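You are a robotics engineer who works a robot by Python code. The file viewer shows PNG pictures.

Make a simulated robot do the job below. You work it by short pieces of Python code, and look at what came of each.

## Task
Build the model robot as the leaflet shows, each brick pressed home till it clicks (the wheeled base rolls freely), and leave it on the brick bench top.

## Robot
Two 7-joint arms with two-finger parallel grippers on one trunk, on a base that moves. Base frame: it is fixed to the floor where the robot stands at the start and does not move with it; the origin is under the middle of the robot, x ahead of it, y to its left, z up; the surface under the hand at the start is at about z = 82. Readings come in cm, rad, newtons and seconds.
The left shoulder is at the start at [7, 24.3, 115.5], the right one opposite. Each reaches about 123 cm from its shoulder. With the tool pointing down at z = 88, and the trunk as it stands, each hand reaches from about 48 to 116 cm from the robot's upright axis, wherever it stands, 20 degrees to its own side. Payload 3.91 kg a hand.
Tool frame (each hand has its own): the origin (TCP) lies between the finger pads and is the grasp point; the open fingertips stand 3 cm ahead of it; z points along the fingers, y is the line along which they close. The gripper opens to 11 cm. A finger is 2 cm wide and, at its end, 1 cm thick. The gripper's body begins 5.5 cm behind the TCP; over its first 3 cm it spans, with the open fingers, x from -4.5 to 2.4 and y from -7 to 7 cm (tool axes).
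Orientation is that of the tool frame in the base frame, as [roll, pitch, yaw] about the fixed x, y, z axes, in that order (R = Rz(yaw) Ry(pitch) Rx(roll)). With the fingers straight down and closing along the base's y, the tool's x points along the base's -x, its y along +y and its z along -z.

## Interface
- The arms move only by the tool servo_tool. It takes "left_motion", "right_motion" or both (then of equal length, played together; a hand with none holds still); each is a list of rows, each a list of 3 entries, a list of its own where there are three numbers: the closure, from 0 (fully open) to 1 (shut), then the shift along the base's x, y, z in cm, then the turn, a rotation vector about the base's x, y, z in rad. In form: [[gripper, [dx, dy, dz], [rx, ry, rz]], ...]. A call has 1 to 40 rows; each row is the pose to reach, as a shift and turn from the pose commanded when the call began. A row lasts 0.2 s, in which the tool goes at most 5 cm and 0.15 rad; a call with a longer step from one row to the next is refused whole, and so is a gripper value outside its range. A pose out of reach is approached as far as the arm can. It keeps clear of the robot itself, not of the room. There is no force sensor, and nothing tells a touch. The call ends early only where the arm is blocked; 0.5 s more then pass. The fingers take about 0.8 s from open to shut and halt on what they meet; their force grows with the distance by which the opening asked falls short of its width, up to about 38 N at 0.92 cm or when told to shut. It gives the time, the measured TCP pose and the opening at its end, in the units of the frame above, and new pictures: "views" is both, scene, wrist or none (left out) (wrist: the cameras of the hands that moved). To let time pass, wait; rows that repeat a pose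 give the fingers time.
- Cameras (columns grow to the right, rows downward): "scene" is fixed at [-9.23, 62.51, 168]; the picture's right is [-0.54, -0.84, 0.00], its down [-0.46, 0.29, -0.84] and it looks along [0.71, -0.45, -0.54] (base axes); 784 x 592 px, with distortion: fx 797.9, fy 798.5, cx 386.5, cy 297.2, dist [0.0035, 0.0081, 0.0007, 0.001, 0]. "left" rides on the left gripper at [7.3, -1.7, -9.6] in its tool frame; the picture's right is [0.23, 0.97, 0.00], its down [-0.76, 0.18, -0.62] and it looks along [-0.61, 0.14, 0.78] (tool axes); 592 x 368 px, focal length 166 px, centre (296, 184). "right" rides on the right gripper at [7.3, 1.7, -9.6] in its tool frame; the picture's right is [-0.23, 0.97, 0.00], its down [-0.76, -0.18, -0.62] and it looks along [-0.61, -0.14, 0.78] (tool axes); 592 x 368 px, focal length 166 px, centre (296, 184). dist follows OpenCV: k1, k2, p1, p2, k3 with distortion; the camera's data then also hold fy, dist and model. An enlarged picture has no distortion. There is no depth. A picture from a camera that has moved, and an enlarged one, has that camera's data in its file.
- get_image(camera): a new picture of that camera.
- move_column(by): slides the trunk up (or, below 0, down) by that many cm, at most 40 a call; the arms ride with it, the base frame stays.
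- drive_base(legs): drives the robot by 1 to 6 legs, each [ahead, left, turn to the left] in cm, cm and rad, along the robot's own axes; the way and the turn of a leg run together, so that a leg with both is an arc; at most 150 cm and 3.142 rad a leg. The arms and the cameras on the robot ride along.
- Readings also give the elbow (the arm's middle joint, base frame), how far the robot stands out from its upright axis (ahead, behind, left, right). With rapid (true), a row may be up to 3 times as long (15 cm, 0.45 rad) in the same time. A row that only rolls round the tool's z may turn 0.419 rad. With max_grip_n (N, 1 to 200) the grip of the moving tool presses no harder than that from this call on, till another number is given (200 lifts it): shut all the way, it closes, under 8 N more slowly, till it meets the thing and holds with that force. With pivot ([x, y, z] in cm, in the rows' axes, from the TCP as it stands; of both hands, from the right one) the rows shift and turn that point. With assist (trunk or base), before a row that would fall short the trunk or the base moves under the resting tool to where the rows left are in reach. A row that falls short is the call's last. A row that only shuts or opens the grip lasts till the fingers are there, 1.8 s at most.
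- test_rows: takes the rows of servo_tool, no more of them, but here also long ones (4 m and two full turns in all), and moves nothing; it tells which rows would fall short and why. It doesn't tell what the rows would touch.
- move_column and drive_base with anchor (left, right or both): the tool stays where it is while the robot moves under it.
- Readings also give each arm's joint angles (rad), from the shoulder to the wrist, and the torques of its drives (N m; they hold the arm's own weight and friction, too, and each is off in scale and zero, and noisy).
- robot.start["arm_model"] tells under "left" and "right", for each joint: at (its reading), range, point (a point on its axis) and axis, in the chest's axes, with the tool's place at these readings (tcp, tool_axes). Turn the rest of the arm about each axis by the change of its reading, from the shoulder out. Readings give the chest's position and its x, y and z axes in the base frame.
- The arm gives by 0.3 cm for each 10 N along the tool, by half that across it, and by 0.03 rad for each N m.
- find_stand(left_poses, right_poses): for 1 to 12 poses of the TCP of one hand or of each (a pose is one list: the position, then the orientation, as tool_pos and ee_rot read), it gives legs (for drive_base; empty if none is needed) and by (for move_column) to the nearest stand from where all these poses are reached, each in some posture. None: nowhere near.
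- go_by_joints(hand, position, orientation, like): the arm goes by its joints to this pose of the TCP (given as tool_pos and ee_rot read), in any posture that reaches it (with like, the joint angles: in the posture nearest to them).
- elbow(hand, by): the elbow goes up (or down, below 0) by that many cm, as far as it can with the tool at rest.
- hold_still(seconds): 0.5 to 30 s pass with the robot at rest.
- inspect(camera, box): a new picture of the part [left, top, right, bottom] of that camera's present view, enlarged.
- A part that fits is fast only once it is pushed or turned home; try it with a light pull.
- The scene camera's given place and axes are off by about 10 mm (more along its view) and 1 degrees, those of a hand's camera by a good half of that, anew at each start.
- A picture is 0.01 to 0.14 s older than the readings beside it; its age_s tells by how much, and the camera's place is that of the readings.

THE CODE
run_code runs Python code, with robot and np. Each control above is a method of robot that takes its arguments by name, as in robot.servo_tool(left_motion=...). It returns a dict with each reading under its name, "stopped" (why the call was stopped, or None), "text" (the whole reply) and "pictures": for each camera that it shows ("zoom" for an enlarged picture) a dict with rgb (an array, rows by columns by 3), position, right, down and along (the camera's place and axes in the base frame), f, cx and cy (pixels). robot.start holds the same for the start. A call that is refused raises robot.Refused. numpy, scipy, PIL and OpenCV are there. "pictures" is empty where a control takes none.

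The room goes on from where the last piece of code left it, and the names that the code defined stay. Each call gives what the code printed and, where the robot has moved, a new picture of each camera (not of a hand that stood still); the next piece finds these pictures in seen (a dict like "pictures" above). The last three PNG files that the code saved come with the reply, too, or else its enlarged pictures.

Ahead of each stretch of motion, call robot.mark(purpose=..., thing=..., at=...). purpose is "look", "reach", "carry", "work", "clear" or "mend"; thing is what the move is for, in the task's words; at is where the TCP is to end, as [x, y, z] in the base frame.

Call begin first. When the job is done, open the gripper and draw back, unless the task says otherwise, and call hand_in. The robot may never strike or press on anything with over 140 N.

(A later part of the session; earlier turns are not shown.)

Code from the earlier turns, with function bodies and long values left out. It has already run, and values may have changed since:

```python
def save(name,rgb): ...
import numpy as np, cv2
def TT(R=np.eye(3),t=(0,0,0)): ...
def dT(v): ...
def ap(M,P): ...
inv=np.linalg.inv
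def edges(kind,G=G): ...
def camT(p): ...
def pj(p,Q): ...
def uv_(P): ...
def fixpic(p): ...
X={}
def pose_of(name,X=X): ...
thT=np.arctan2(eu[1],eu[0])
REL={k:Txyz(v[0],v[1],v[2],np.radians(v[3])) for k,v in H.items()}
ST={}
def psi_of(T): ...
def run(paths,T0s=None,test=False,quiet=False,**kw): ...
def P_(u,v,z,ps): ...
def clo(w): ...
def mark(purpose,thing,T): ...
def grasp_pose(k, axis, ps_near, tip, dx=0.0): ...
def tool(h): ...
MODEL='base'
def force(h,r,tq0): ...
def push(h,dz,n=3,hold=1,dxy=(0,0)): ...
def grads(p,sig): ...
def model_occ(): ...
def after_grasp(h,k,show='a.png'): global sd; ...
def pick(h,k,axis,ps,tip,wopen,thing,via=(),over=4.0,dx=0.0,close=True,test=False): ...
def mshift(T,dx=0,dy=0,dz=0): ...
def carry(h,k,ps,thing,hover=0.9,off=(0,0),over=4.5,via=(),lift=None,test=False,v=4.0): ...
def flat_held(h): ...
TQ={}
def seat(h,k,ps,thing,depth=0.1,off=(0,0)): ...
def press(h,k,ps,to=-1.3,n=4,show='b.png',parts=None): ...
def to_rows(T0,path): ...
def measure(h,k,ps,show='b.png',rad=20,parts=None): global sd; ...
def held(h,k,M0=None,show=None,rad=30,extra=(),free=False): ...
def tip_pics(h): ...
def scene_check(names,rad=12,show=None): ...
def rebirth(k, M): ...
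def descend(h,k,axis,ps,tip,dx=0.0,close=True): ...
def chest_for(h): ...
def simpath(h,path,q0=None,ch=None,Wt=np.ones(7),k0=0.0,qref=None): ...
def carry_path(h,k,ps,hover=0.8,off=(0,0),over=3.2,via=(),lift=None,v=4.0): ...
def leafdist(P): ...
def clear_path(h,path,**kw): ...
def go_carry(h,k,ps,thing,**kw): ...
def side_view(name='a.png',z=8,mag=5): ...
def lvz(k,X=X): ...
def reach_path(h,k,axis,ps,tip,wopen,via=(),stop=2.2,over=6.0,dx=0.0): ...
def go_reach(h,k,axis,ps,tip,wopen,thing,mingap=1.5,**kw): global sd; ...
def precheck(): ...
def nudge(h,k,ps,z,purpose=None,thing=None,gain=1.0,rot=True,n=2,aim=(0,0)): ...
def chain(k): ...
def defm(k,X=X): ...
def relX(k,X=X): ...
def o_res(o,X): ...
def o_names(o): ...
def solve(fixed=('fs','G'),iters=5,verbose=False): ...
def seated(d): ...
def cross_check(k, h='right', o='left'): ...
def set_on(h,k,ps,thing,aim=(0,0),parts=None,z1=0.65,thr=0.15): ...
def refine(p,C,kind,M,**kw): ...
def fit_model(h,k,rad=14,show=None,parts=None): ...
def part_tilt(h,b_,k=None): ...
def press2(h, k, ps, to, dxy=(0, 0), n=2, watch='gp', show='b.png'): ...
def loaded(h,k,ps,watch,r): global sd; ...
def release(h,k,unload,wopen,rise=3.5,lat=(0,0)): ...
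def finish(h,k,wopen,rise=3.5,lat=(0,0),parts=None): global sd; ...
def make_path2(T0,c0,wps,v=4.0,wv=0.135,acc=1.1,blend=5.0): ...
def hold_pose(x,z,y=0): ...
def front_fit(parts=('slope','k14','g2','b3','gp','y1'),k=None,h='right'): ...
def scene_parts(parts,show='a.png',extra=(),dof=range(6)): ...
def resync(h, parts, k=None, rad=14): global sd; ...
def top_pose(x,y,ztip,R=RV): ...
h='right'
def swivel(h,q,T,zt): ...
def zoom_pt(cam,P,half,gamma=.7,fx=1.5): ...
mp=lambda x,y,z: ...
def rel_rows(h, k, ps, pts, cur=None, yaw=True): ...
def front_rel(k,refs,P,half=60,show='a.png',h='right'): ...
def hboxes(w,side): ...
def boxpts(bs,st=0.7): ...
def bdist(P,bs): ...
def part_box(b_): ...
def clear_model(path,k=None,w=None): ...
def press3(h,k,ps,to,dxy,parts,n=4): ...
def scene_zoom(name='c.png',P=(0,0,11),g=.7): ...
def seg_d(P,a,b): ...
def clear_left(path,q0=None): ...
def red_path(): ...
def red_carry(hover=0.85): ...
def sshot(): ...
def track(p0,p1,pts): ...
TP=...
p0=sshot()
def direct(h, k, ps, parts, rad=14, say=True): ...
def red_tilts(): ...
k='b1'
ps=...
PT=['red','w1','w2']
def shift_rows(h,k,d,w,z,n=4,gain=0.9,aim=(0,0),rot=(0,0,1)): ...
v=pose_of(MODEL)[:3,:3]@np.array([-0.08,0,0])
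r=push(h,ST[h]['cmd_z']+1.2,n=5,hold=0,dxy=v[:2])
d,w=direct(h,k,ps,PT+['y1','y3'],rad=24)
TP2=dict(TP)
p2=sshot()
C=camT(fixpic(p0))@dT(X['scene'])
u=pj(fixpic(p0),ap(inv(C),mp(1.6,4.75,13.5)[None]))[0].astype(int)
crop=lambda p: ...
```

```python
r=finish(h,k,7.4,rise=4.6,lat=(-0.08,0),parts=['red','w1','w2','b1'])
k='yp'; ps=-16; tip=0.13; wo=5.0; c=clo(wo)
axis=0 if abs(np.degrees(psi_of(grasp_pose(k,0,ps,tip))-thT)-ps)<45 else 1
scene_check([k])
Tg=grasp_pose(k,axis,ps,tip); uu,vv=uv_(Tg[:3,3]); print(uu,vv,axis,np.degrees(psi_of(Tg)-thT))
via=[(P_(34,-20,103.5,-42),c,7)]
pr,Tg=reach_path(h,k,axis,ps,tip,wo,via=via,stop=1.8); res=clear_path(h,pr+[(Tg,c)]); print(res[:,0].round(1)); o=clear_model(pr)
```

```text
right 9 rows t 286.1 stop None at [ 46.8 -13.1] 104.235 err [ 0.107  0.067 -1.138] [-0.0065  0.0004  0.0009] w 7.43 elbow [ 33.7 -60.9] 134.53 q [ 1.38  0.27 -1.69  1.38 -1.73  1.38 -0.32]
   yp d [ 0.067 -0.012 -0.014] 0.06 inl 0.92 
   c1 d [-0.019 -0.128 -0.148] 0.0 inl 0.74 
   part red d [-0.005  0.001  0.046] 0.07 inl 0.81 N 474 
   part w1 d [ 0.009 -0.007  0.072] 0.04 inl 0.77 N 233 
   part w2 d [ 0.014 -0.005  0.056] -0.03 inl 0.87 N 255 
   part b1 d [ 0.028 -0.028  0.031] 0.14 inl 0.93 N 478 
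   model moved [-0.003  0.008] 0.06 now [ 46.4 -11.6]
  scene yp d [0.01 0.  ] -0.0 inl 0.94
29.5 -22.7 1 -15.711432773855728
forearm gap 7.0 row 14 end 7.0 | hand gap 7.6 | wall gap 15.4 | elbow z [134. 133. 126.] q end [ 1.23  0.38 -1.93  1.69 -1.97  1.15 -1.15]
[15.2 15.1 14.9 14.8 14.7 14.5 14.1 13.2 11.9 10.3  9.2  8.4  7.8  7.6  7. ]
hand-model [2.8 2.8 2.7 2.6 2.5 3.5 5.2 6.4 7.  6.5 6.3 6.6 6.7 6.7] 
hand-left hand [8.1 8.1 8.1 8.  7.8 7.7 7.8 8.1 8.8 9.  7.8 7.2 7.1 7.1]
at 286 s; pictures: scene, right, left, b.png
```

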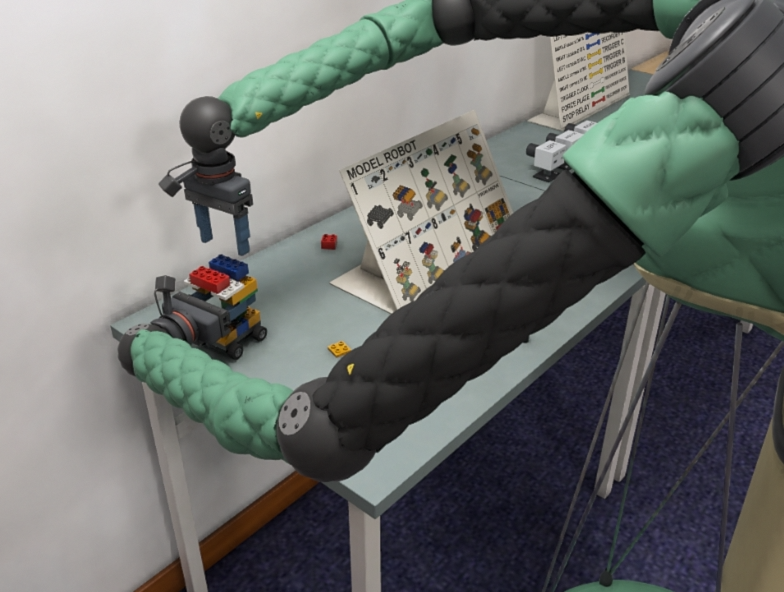

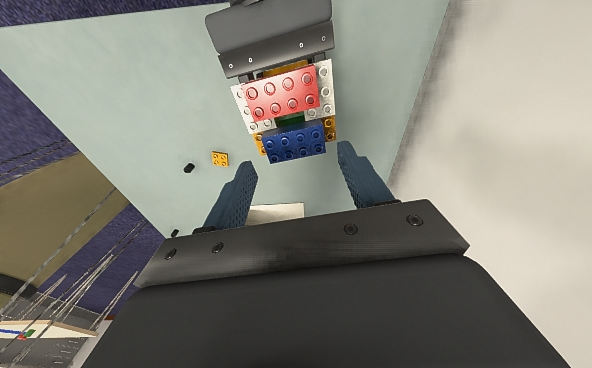

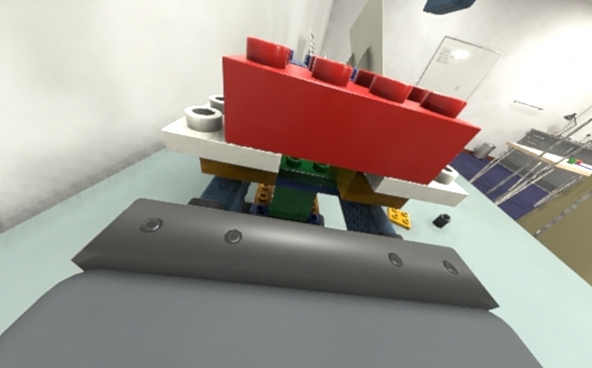

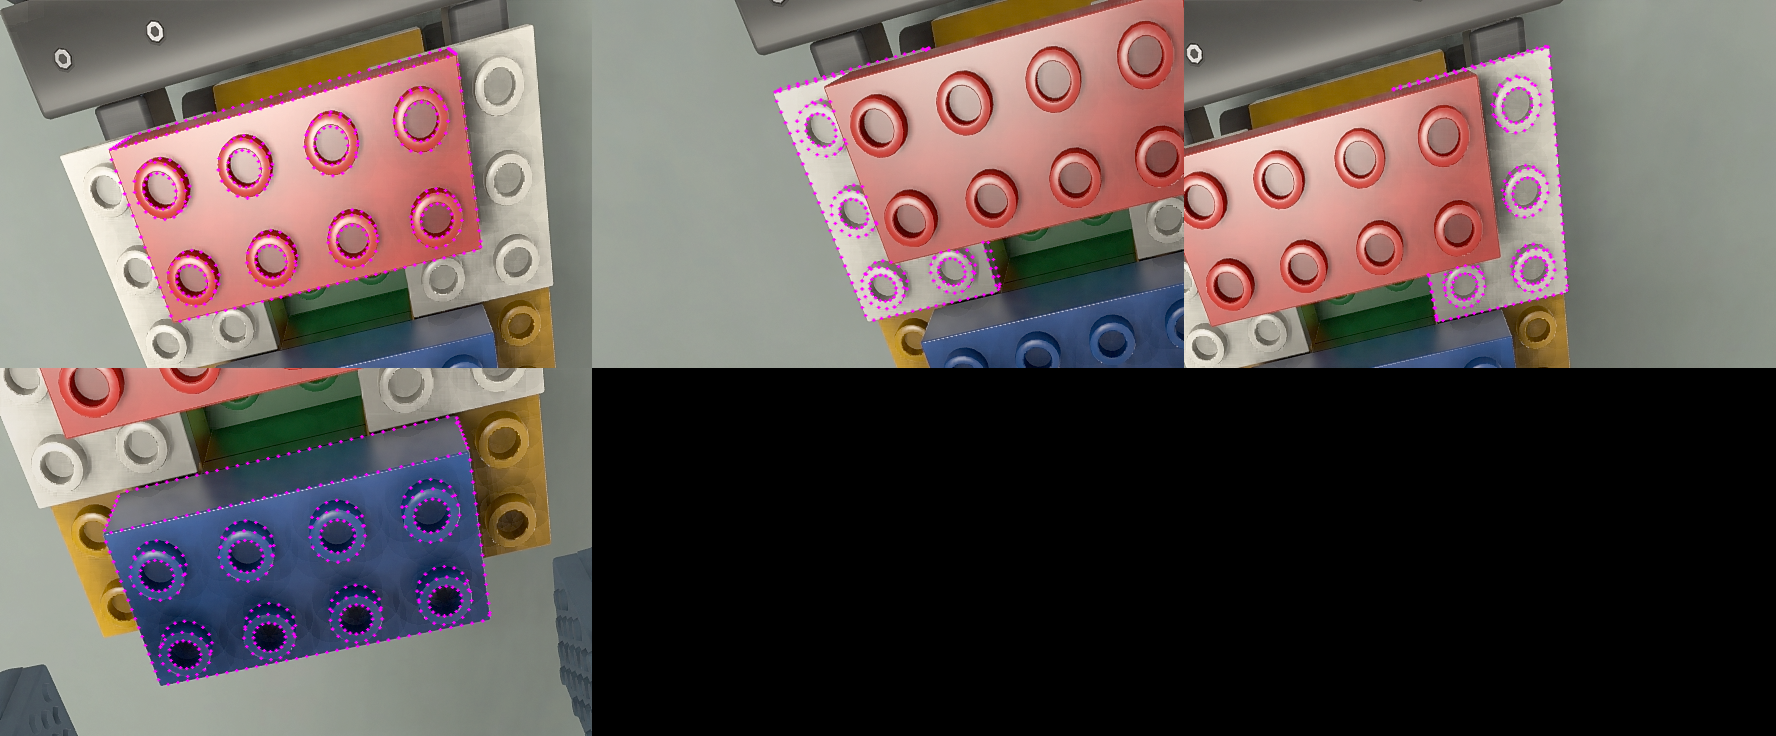

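```python
ok=go_reach(h,k,axis,ps,tip,wo,'yellow 2x2 plate',via=via,stop=1.8)
if ok:
    r=descend(h,k,axis,ps,tip); M=after_grasp(h,k)
    ps=10
    via=[(P_(35,-19,104,0),1,7)]
    pc,Tp=carry_path(h,k,ps,via=via,lift=13,over=3.2,hover=0.85); res=clear_path(h,pc); o=clear_model(pc,k,3.1)
```

```text
forearm gap 7.6 row 13 end 7.6 | hand gap 7.7 | wall gap 15.4 | elbow z [134. 133. 127.] q end [ 1.25  0.39 -1.92  1.72 -1.96  1.17 -1.15]
14 rows: every row is in reach
right 14 rows t 289.1 stop None at [ 29.4 -22.9] 86.952 err [-0.049 -0.224  0.074] [-0.0001  0.0021 -0.0011] w 5.02 elbow [ 31.7 -68.5] 127.37 q [ 1.24  0.39 -1.92  1.72 -1.98  1.16 -1.15]
   yp d [-0.031 -0.084  0.119] -0.02 inl 0.93 
   c1 d [-0.013 -0.011  0.222] -0.0 inl 0.81 
piece seen at its place: True psi -15.7
right 4 rows t 290.9 stop None at [ 29.4 -22.6] 85.126 err [-0.115  0.023  0.047] [ 0.0035 -0.0033  0.0005] w 3.08 elbow [ 31.3 -68. ] 126.55 q [ 1.23  0.38 -1.93  1.69 -2.    1.15 -1.15]
   c1 d [-0.112  0.075  0.151] 0.0 inl 0.74 
  HEIGHT IN HAND CHANGED -0.103
  held yp in tool [ 0.053 -0.01   3.143] yaw 179.96 free dz -0.103 tilt [-0.0081  0.0005] inl 0.89 med 0.37 | world z -0.103 tilt [0. 0.]
forearm gap 7.2 row 0 end 14.8 | hand gap 7.5 | wall gap 16.9 | elbow z [126. 136. 135.] q end [ 1.41  0.25 -1.79  1.36 -1.67  1.28 -1.9 ]
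hand-model [6.7 6.7 6.7 7.  8.5 9.8 7.9 5.7 3.2 2.9 2.4 1.1 0.6] 
hand-left hand [ 7.1  7.1  7.4  8.8 11.2 11.   9.8  8.6  8.2  7.4  6.5  5.9  5.4]
piece [11.4 11.4 11.5 12.2 11.5  9.9  7.8  5.3  2.9  2.7  2.3  1.   0.5]
at 291 s; pictures: scene, right, b.png, a.png
```

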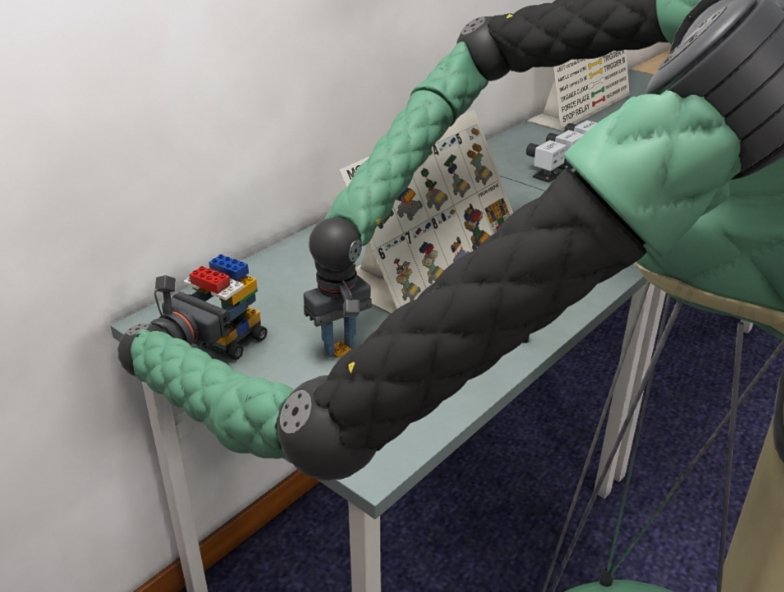

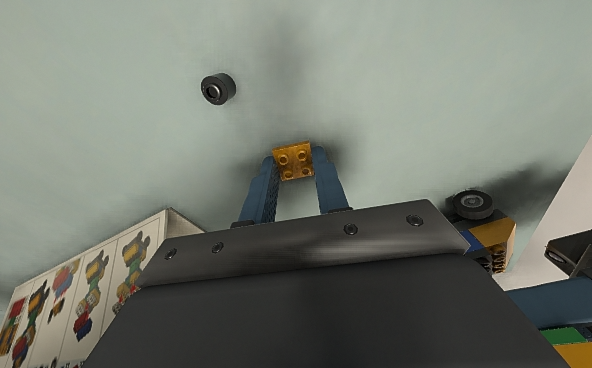

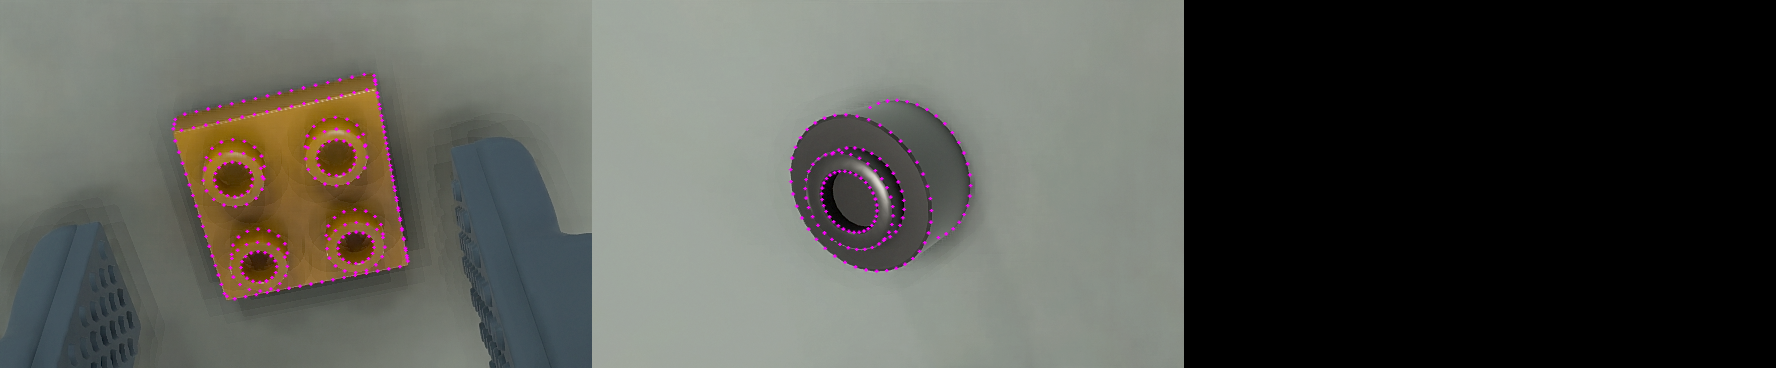

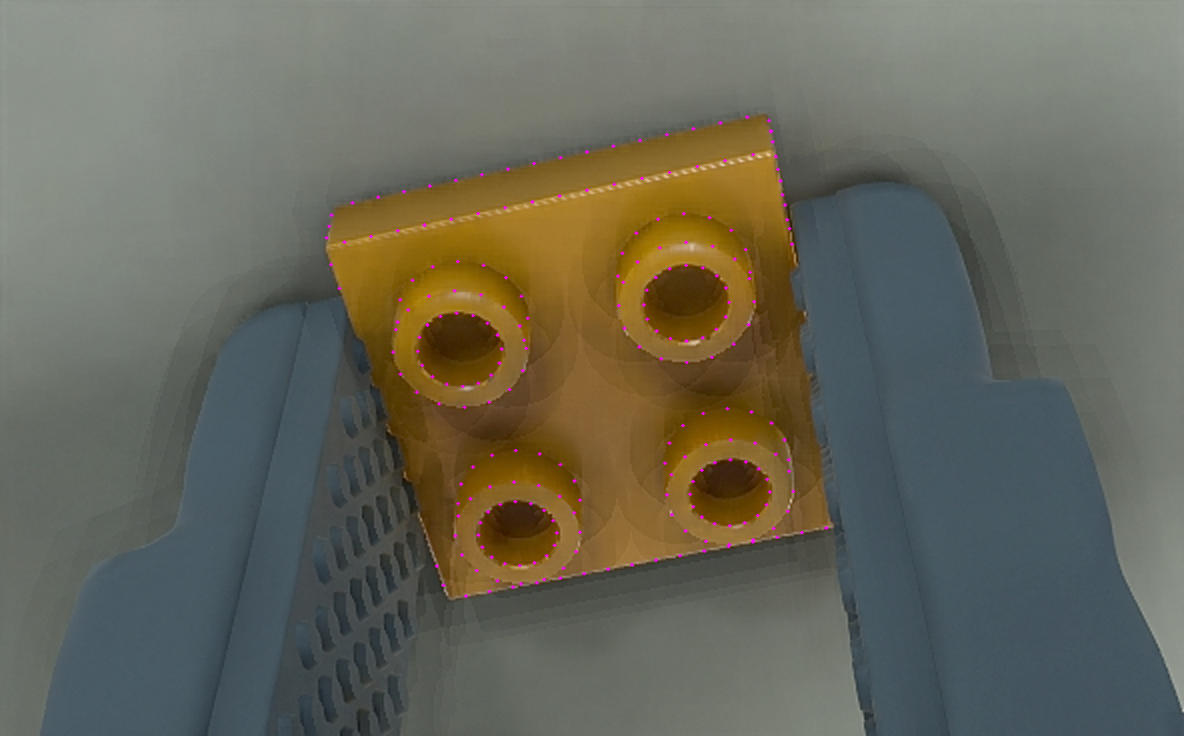

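```python
r=go_carry(h,k,ps,'yellow 2x2 plate',via=via,lift=13,over=3.2,hover=0.85)
PT=['b1','red','w1','y3']
Tp,d,w=measure(h,k,ps,parts=PT); d,w=direct(h,k,ps,PT); d1,w1_=direct(h,k,ps,['b1'])
```

```text
forearm gap 7.2 row 0 end 14.8 | hand gap 7.5 | wall gap 16.9 | elbow z [126. 136. 135.] q end [ 1.41  0.25 -1.79  1.36 -1.67  1.28 -1.9 ]
13 rows: every row is in reach
right 13 rows t 293.9 stop None at [ 46.7 -13.1] 102.156 err [0.038 0.052 0.195] [-0.002   0.0064  0.0027] w 3.08 elbow [ 33.7 -60.4] 136.45 q [ 1.42  0.25 -1.79  1.37 -1.67  1.28 -1.89]
  held yp in tool [ 0.05  -0.007  3.143] yaw -179.98 free dz 0.014 tilt [-0.0034 -0.0057] inl 0.89 med 0.3 | world z 17.064 tilt [0.0064 0.002 ]
   red22 d [ 0.059 -0.022  0.042] 0.08 inl 0.96 
   part b1 d [-0.041  0.043 -0.004] 0.08 inl 0.84 N 233 
   part red d [-0.043  0.031 -0.002] 0.2 inl 0.85 N 432 
   part w1 d [-0.056  0.042 -0.001] 0.18 inl 0.91 N 269 
   part y3 d [-0.061  0.038  0.006] 0.1 inl 0.84 N 171 
   model moved [-0.062  0.04 ] 0.12 now [ 46.4 -11.7]
  >> off target (model frame) xyz [ 0.109 -0.052  1.008] rot [ 0.0062 -0.0015  0.0008]
  direct: ['b1', 'red', 'w1', 'y3'] model shift [ 0. -0.  0.  0.] => off [ 0.109 -0.051  1.008] rot [ 0.0062 -0.0015  0.0007]
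  direct: ['b1'] model shift [0.006 0.008 0.011 0.001] => off [ 0.103 -0.058  0.997] rot [ 0.0062 -0.0015 -0.0005]
at 294 s; pictures: scene, right, b.png
```

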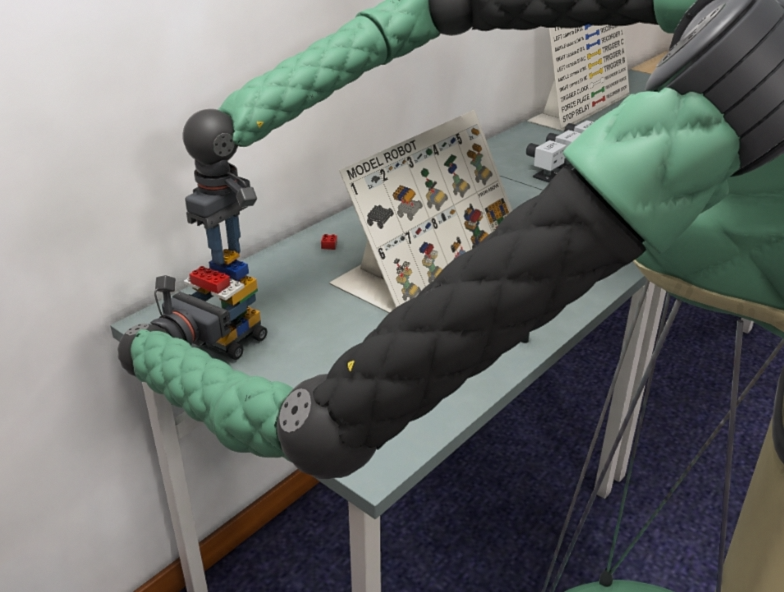

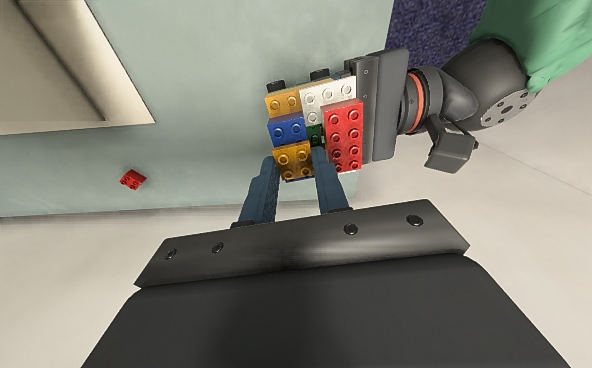

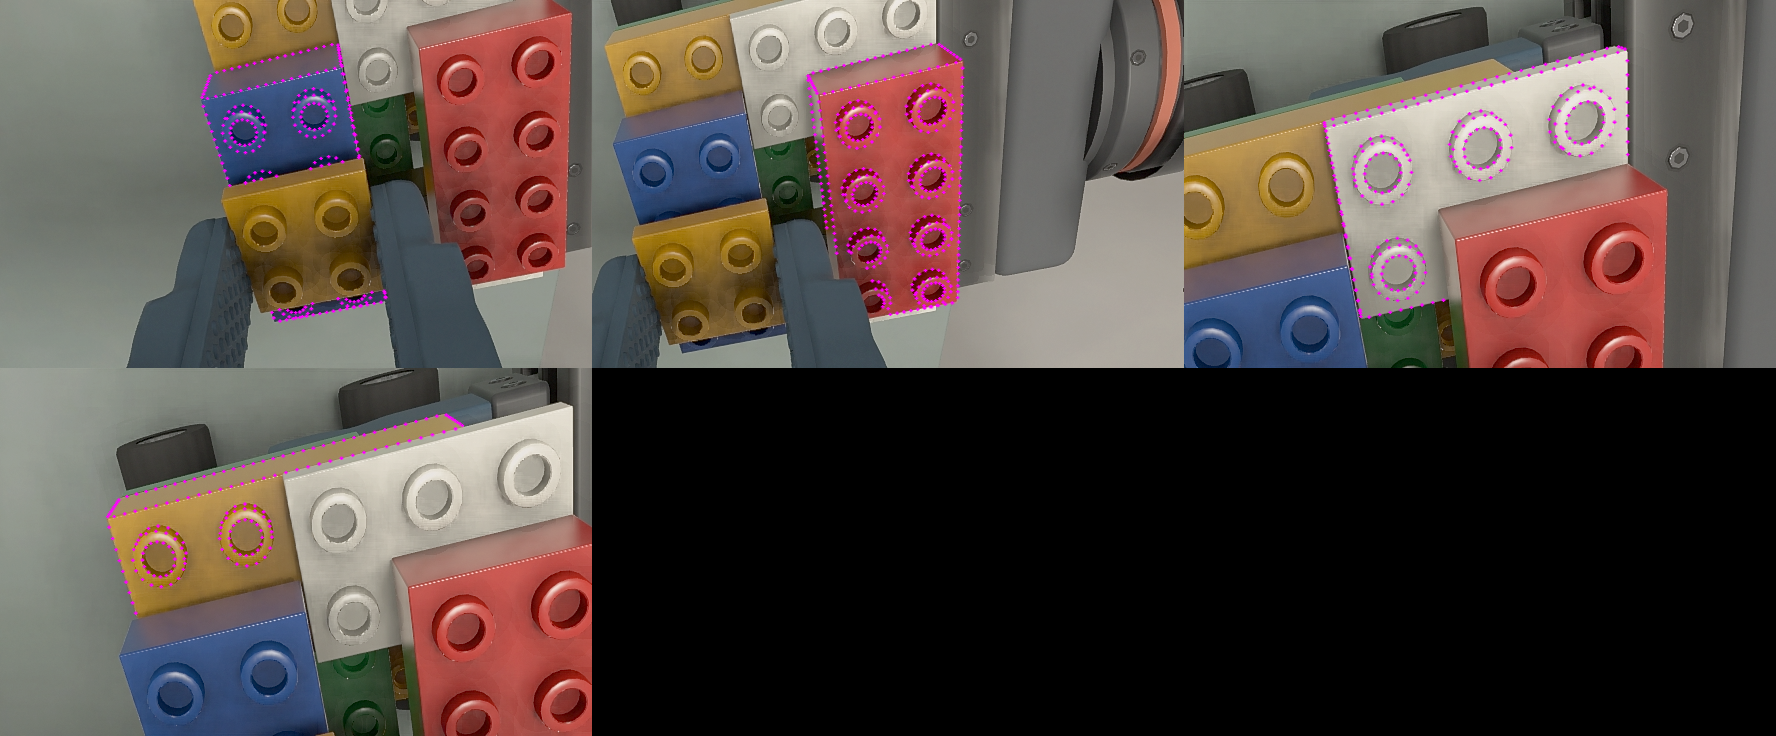

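```python
mark('work','yellow 2x2 plate',Tp)
r=shift_rows(h,k,d,w,0.15,gain=0.85,rot=(0.7,0,0))
M=held(h,k,rad=9,extra=model_occ()); d,w=direct(h,k,ps,PT,rad=24); print('force',force(h,r,TQ[h]),seated(d))
def press4(h,k,ps,to,parts,dxy=(0,0),n=4):
    v=pose_of(MODEL)[:3,:3]@np.array([*dxy,0]); r=push(h,ST[h]['cmd_z']-to,n=n,hold=0,dxy=v[:2]); ST[h]['cmd_z']=to
    M=held(h,k,rad=9,extra=model_occ()); d,w=direct(h,k,ps,parts,rad=24); ST[h]['gap']=d[2]; print('force',force(h,r,TQ[h])); track(p0,sshot(),TP); return d,w
if seated(d): d,w=press4(h,k,ps,-0.75,PT)
scene_zoom(P=(0,0,14)); save('a.png',zoom_pt('right',mp(-1.6,1.6,16),50,fx=2,gamma=.6))
```

```text
right 4 rows t 295.0 stop None at [ 46.6 -13.2] 101.549 err [-0.005  0.005  0.291] [-0.003  -0.0089 -0.0026] w 3.08 elbow [ 34.1 -59.9] 136.33 q [ 1.41  0.25 -1.8   1.36 -1.69  1.27 -1.89]
  held yp in tool [ 0.05  -0.008  3.143] yaw 179.98 free dz 0.004 tilt [-0.0036 -0.0046] inl 0.89 med 0.28 | world z 16.456 tilt [-0.0066  0.0024]
  direct: ['b1', 'red', 'w1', 'y3'] model shift [ 0.036  0.018 -0.027 -0.002] => off [-0.034 -0.048  0.469] rot [-0.0049  0.005   0.0004]
force [1.8 1.3 7.2] False
at 295 s; pictures: scene, right, c.png, a.png
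```

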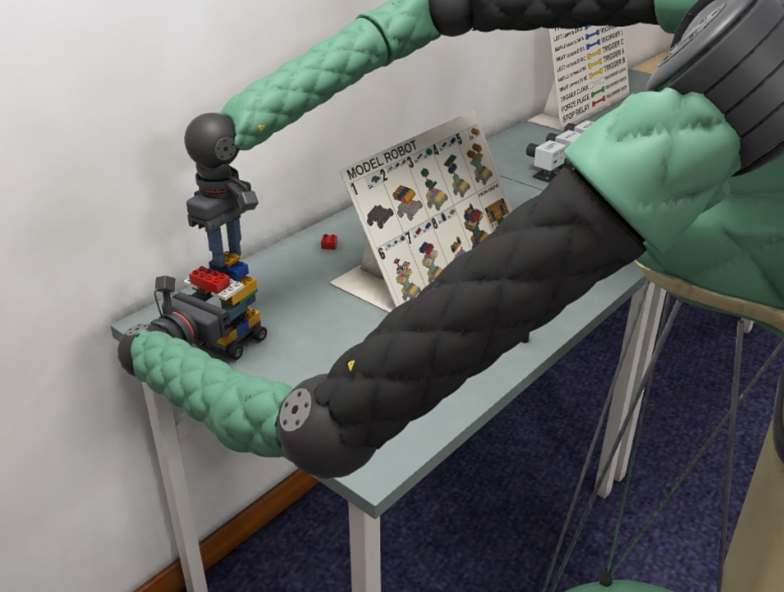

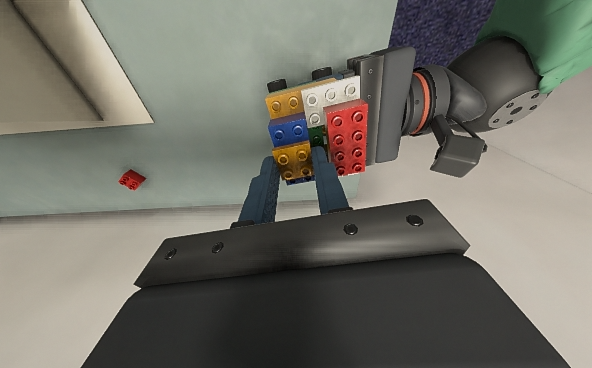

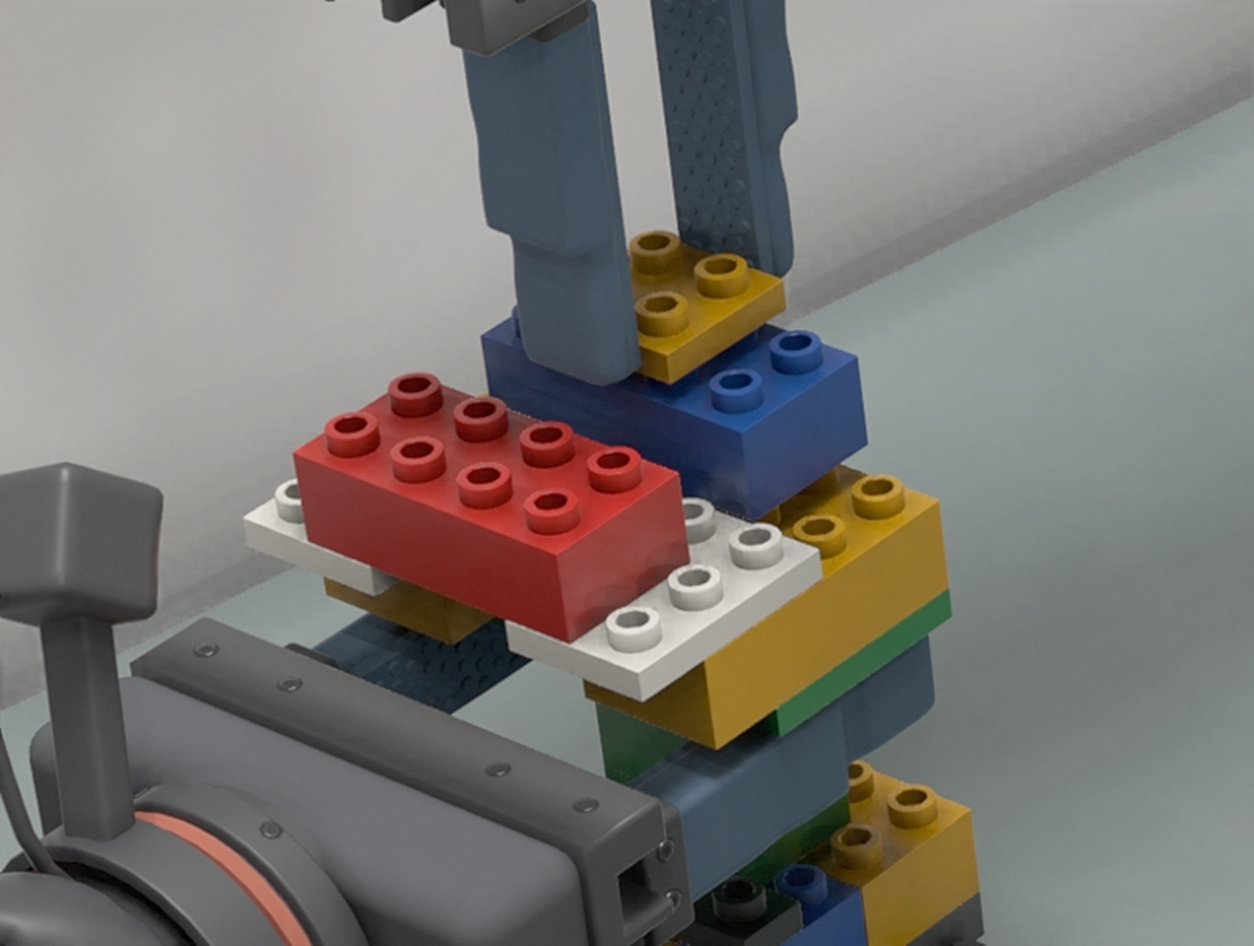

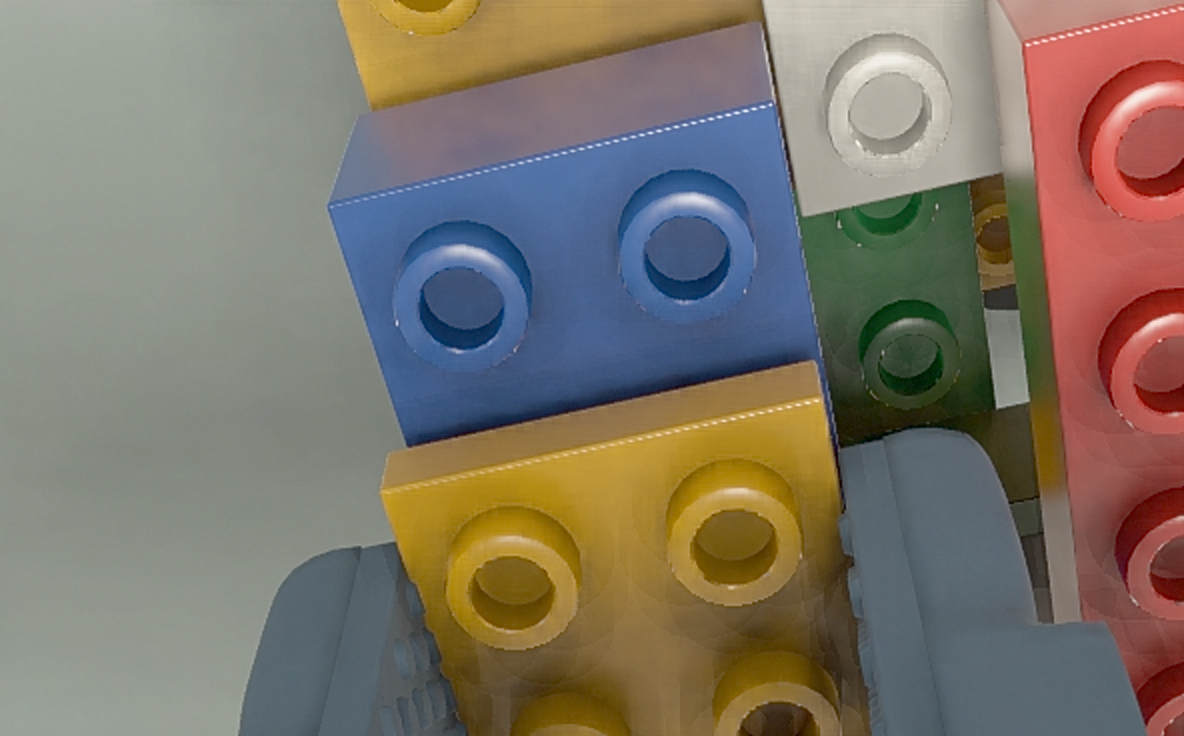

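```python
r=shift_rows(h,k,d,w,0.2,n=2,gain=1.3,rot=(0.5,0.5,0))
M=held(h,k,rad=9,extra=model_occ()); d,w=direct(h,k,ps,PT,rad=24); print('force',force(h,r,TQ[h]),seated(d))
if seated(d): d,w=press4(h,k,ps,-0.75,PT)
scene_zoom(P=(0,0,14)); save('a.png',zoom_pt('right',mp(-1.6,1.6,16),50,fx=2,gamma=.6))
```

```text
right 2 rows t 295.5 stop None at [ 46.8 -13.2] 101.65 err [ 0.193 -0.01   0.052] [0.0018 0.004  0.0015] w 3.08 elbow [ 33.9 -60.2] 136.29 q [ 1.41  0.25 -1.8   1.36 -1.68  1.27 -1.89]
  held yp in tool [ 0.052 -0.007  3.143] yaw 179.99 free dz 0.012 tilt [-0.0038 -0.0048] inl 0.89 med 0.31 | world z 16.558 tilt [ 0.0008 -0.0006]
  direct: ['b1', 'red', 'w1', 'y3'] model shift [ 0.002 -0.079  0.082 -0.001] => off [-0.036 -0.045  0.461] rot [ 0.0004 -0.0009  0.0008]
force [2.1 0.2 7.7] False
at 296 s; pictures: scene, c.png, a.png
```

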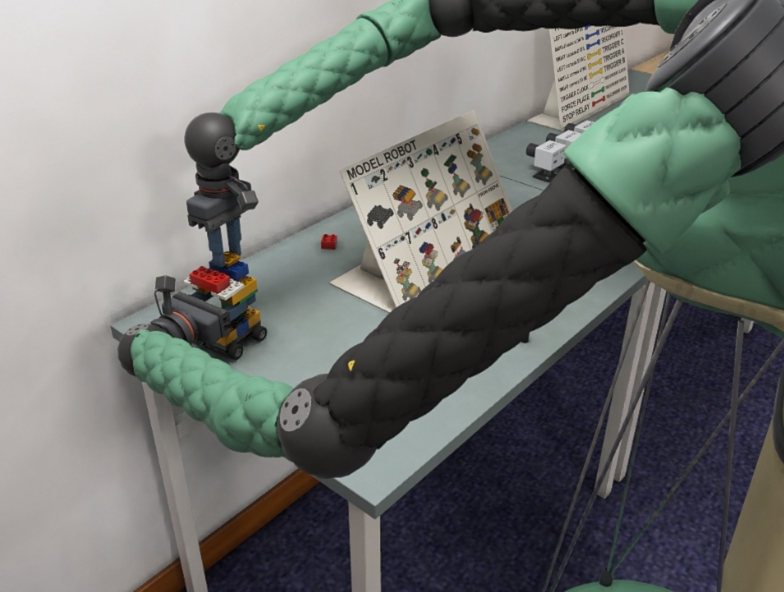

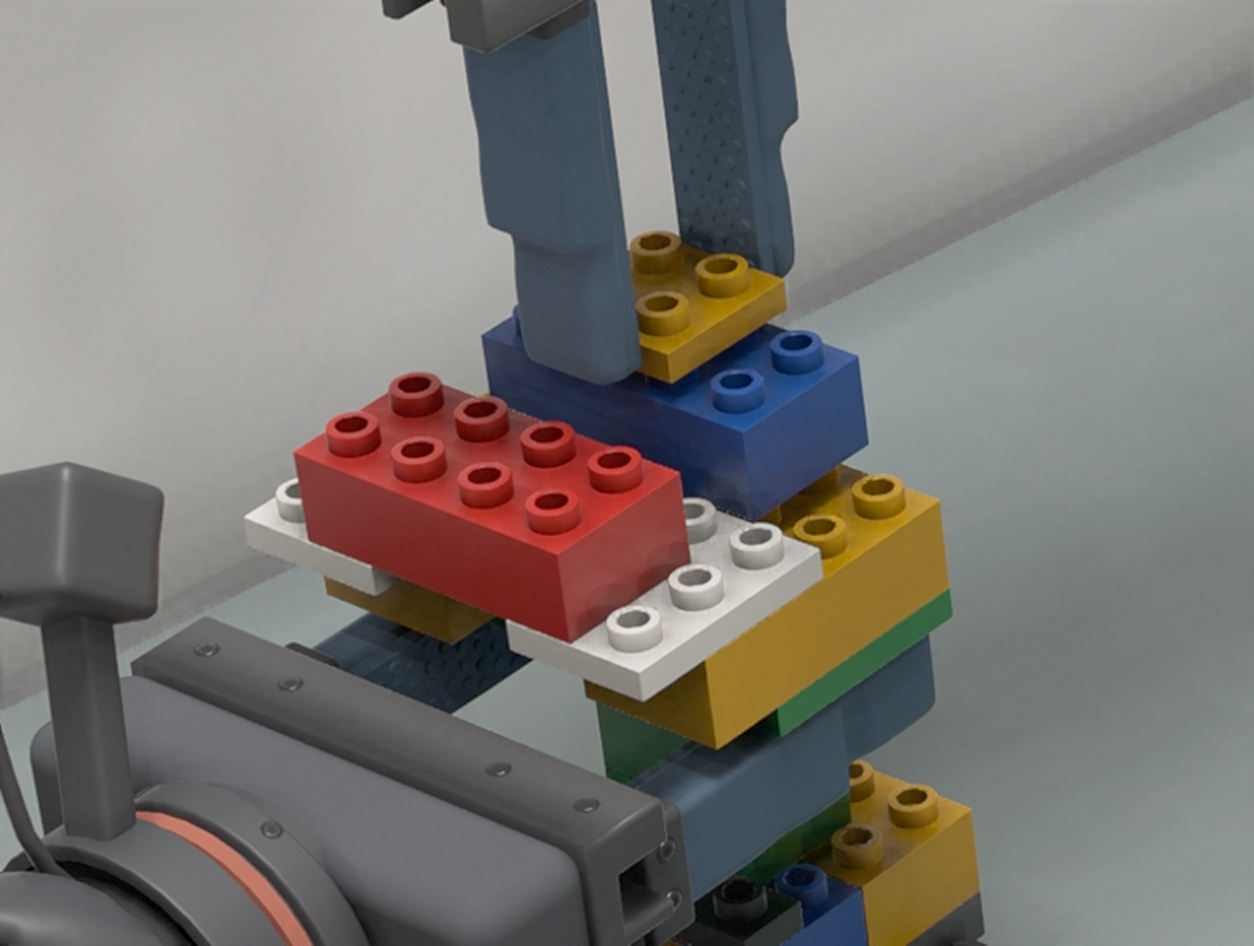

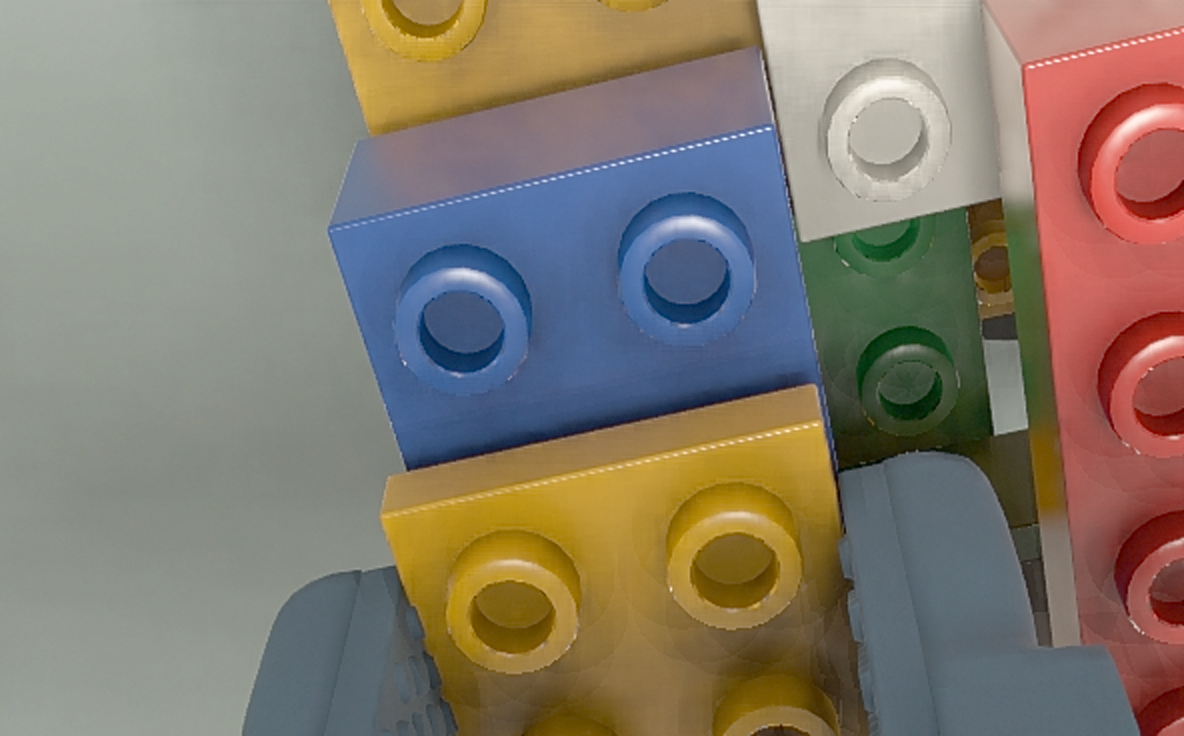

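```python
T=tool(h); Rm=pose_of(MODEL)[:3,:3]; e=-1.0*d[:2]
pl=[(TT(t=Rm@np.array([e[0]*f,e[1]*f,z-0.2]))@T,1.0) for f,z in ((0.5,0.42),(1.0,0.40),(1.0,0.2))]
r=run({h:pl}); ST[h]['cmd_z']=0.2
M=held(h,k,rad=9,extra=model_occ()); d,w=direct(h,k,ps,PT,rad=24); print('force',force(h,r,TQ[h]),seated(d))
if seated(d): d,w=press4(h,k,ps,-0.75,PT)
scene_zoom(P=(0,0,14)); save('a.png',zoom_pt('right',mp(-1.6,1.6,16),50,fx=2,gamma=.6))
```

```text
right 3 rows t 296.2 stop None at [ 46.6 -13.2] 101.46 err [-0.07  -0.015 -0.19 ] [ 0.0012 -0.0011 -0.0018] w 3.08 elbow [ 34.1 -60.3] 136.23 q [ 1.41  0.25 -1.8   1.37 -1.69  1.27 -1.89]
  held yp in tool [ 0.05  -0.008  3.143] yaw 180.0 free dz 0.006 tilt [-0.0041 -0.0053] inl 0.91 med 0.29 | world z 16.368 tilt [-0.0004 -0.0018]
  direct: ['b1', 'red', 'w1', 'y3'] model shift [ 0.014 -0.048  0.    -0.002] => off [0.006 0.03  0.353] rot [-0.0011 -0.0015 -0.0001]
force [3.3 2.3 3.6] True
right 4 rows t 297.2 stop None at [ 46.5 -13.2] 101.095 err [-0.147 -0.045  0.585] [-0.0014  0.0018 -0.0003] w 3.08 elbow [ 33.9 -60. ] 135.92 q [ 1.4   0.25 -1.8   1.36 -1.69  1.27 -1.89]
  held yp in tool [ 0.051 -0.006  3.143] yaw -179.99 free dz 0.007 tilt [-0.0056 -0.0047] inl 0.9 med 0.31 | world z 16.003 tilt [ 0.0014 -0.0004]
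  direct: ['b1', 'red', 'w1', 'y3'] model shift [ 0.036  0.113 -0.047 -0.002] => off [0.006 0.026 0.034] rot [ 0.0011 -0.001   0.0001]
force [ 1.5 -0.9 18.8]
  moved (right, up) cm: {'y3 rear top': (-0.022, -0.037, 0.996), 'gp rear': (-0.029, -0.044, 0.996), 'y3 front low': (-0.029, -0.036, 0.997), 'w1 front': (-0.028, -0.056, 0.994), 'y2 stud': (-0.038, -0.031, 0.987), 'w2 front': (0.0, -0.051, 0.892)}
at 297 s; pictures: scene, right, c.png, a.png
```

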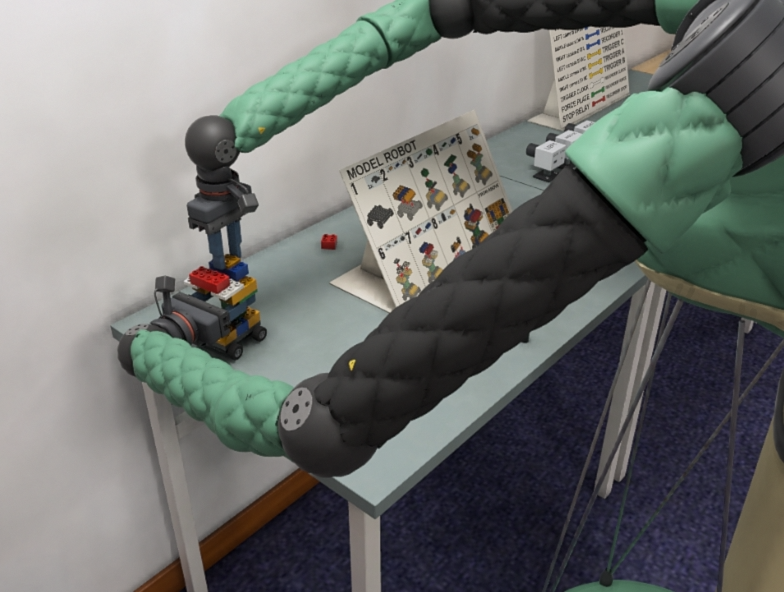

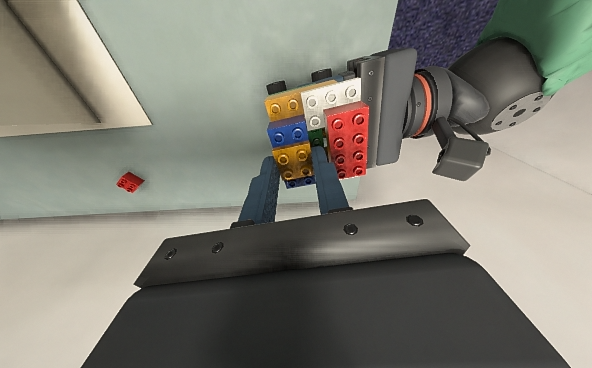

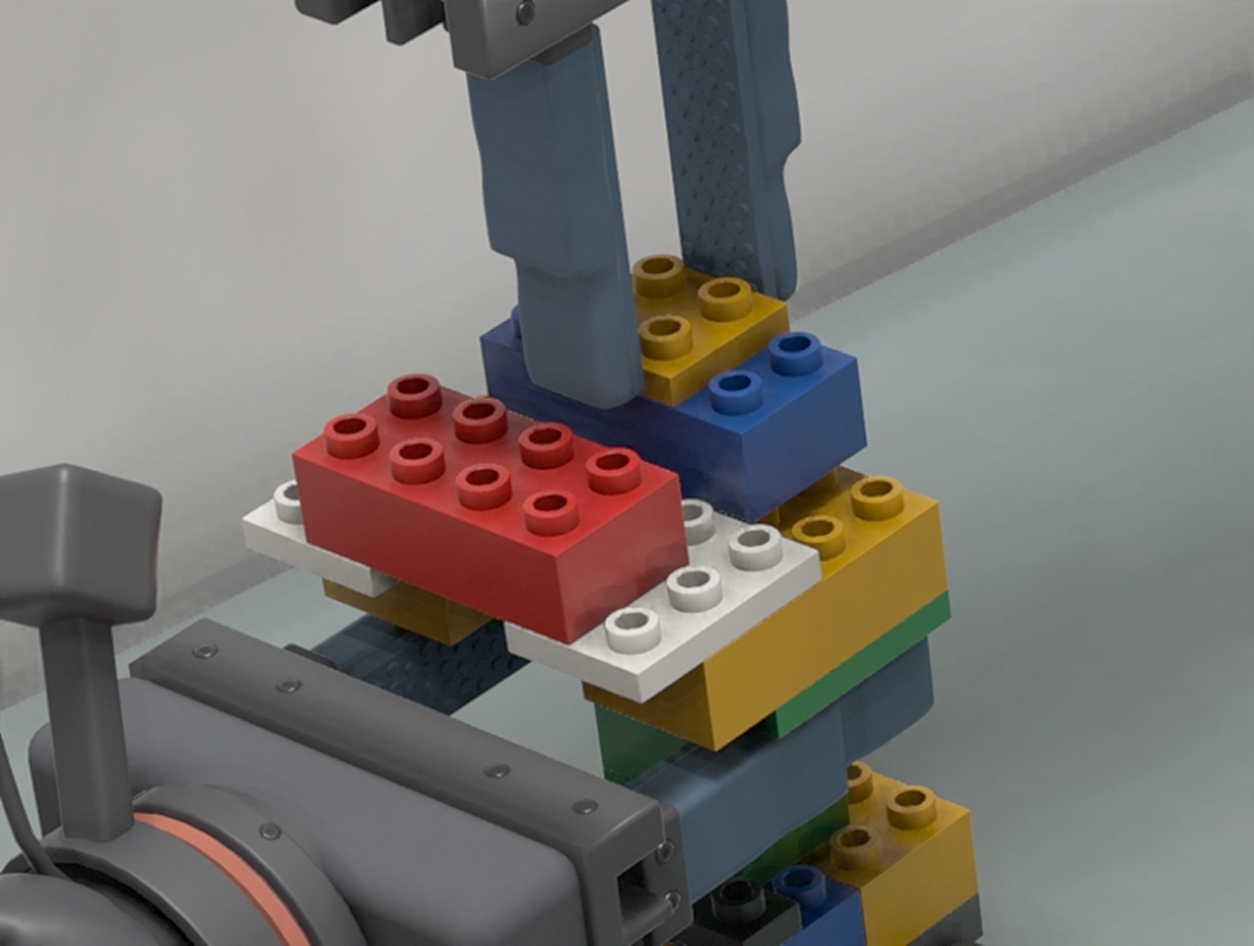

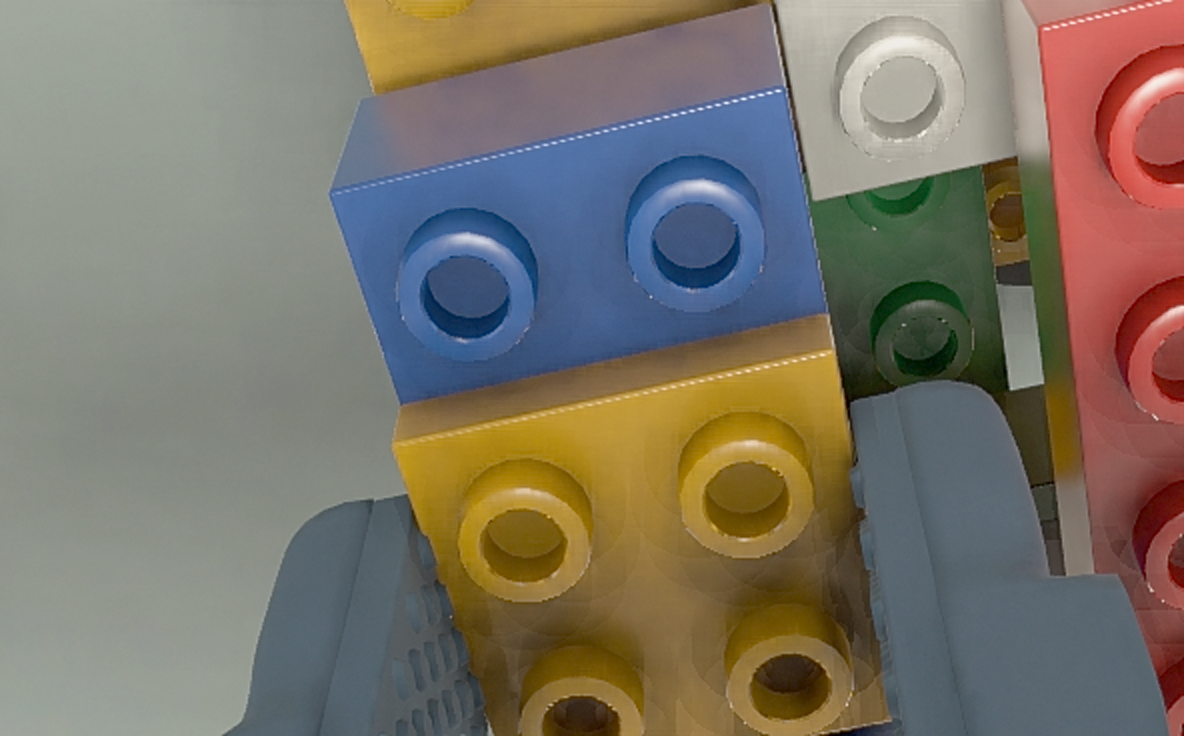

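```python
r=finish(h,k,4.1,rise=3.6,lat=(0.05,0.06),parts=['b1','red','w1','yp'])
k='c1'; ps=10; tip=0.92; wo=3.6; c=clo(wo); axis=0
Tg=grasp_pose(k,axis,ps,tip); uu,vv=uv_(Tg[:3,3]); print(uu,vv,np.degrees(psi_of(Tg)-thT),Tg[2,3]-X['zt'][0])
via=[(P_(31,-19.5,104,10),c,8)]
pr,Tg=reach_path(h,k,axis,ps,tip,wo,via=via,stop=2.0); res=clear_path(h,pr+[(Tg,c)]); o=clear_model(pr)
E=edges('rnd')[0]; print(np.unique(np.c_[np.hypot(E[:,0],E[:,1]),E[:,2]].round(3),axis=0)); print(REL['c1'][:3,3],REL['c2'][:3,3],REL['yp'][:3,3],REL['b1'][:3,3])
```

```text
right 8 rows t 299.5 stop None at [ 46.6 -13.2] 104.707 err [ 0.051  0.014 -0.772] [-0.0017 -0.0007  0.0002] w 4.07 elbow [ 34.4 -60.6] 137.86 q [ 1.44  0.26 -1.78  1.4  -1.66  1.3  -1.88]
   red22 d [ 0.022 -0.132 -0.089] -0.01 inl 0.96 
   part b1 d [-0.032 -0.057 -0.005] -0.18 inl 0.86 N 296 
   part red d [-0.033 -0.073 -0.001] -0.01 inl 0.84 N 420 
   part w1 d [-0.026 -0.065 -0.002] -0.03 inl 0.9 N 270 
   part yp d [-0.021 -0.033  0.063] -0.08 inl 0.94 N 271 
   model moved [-0.038 -0.059] -0.12 now [ 46.4 -11.7]
22.1 -24.1 10.000000000000002 3.9200000000000017
forearm gap 11.1 row 13 end 11.1 | hand gap 9.4 | wall gap 17.4 | elbow z [137. 134. 126.] q end [ 1.24  0.39 -1.99  1.84 -2.05  1.16 -1.44]
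hand-model [ 2.7  2.7  3.1  4.6  7.4 10.2 12.8 13.9 14.9 16.2 16.7 16.8 16.8] 
hand-left hand [ 6.2  6.5  7.4  8.5  9.7 11.5 13.6 14.4 14.9 15.7 16.  16.  16. ]
[[0.29  2.303]
 [0.461 1.884]
 [0.461 2.303]
 [0.762 0.   ]
 [0.762 1.884]]
[-0.75499016 -2.39157742 16.01652899] [-0.75647144  2.40842235 16.01652899] [-1.54991042  0.01010535 16.02462566] [-1.55573076  0.00817559 14.09671961]
at 299 s; pictures: scene, right, b.png
```

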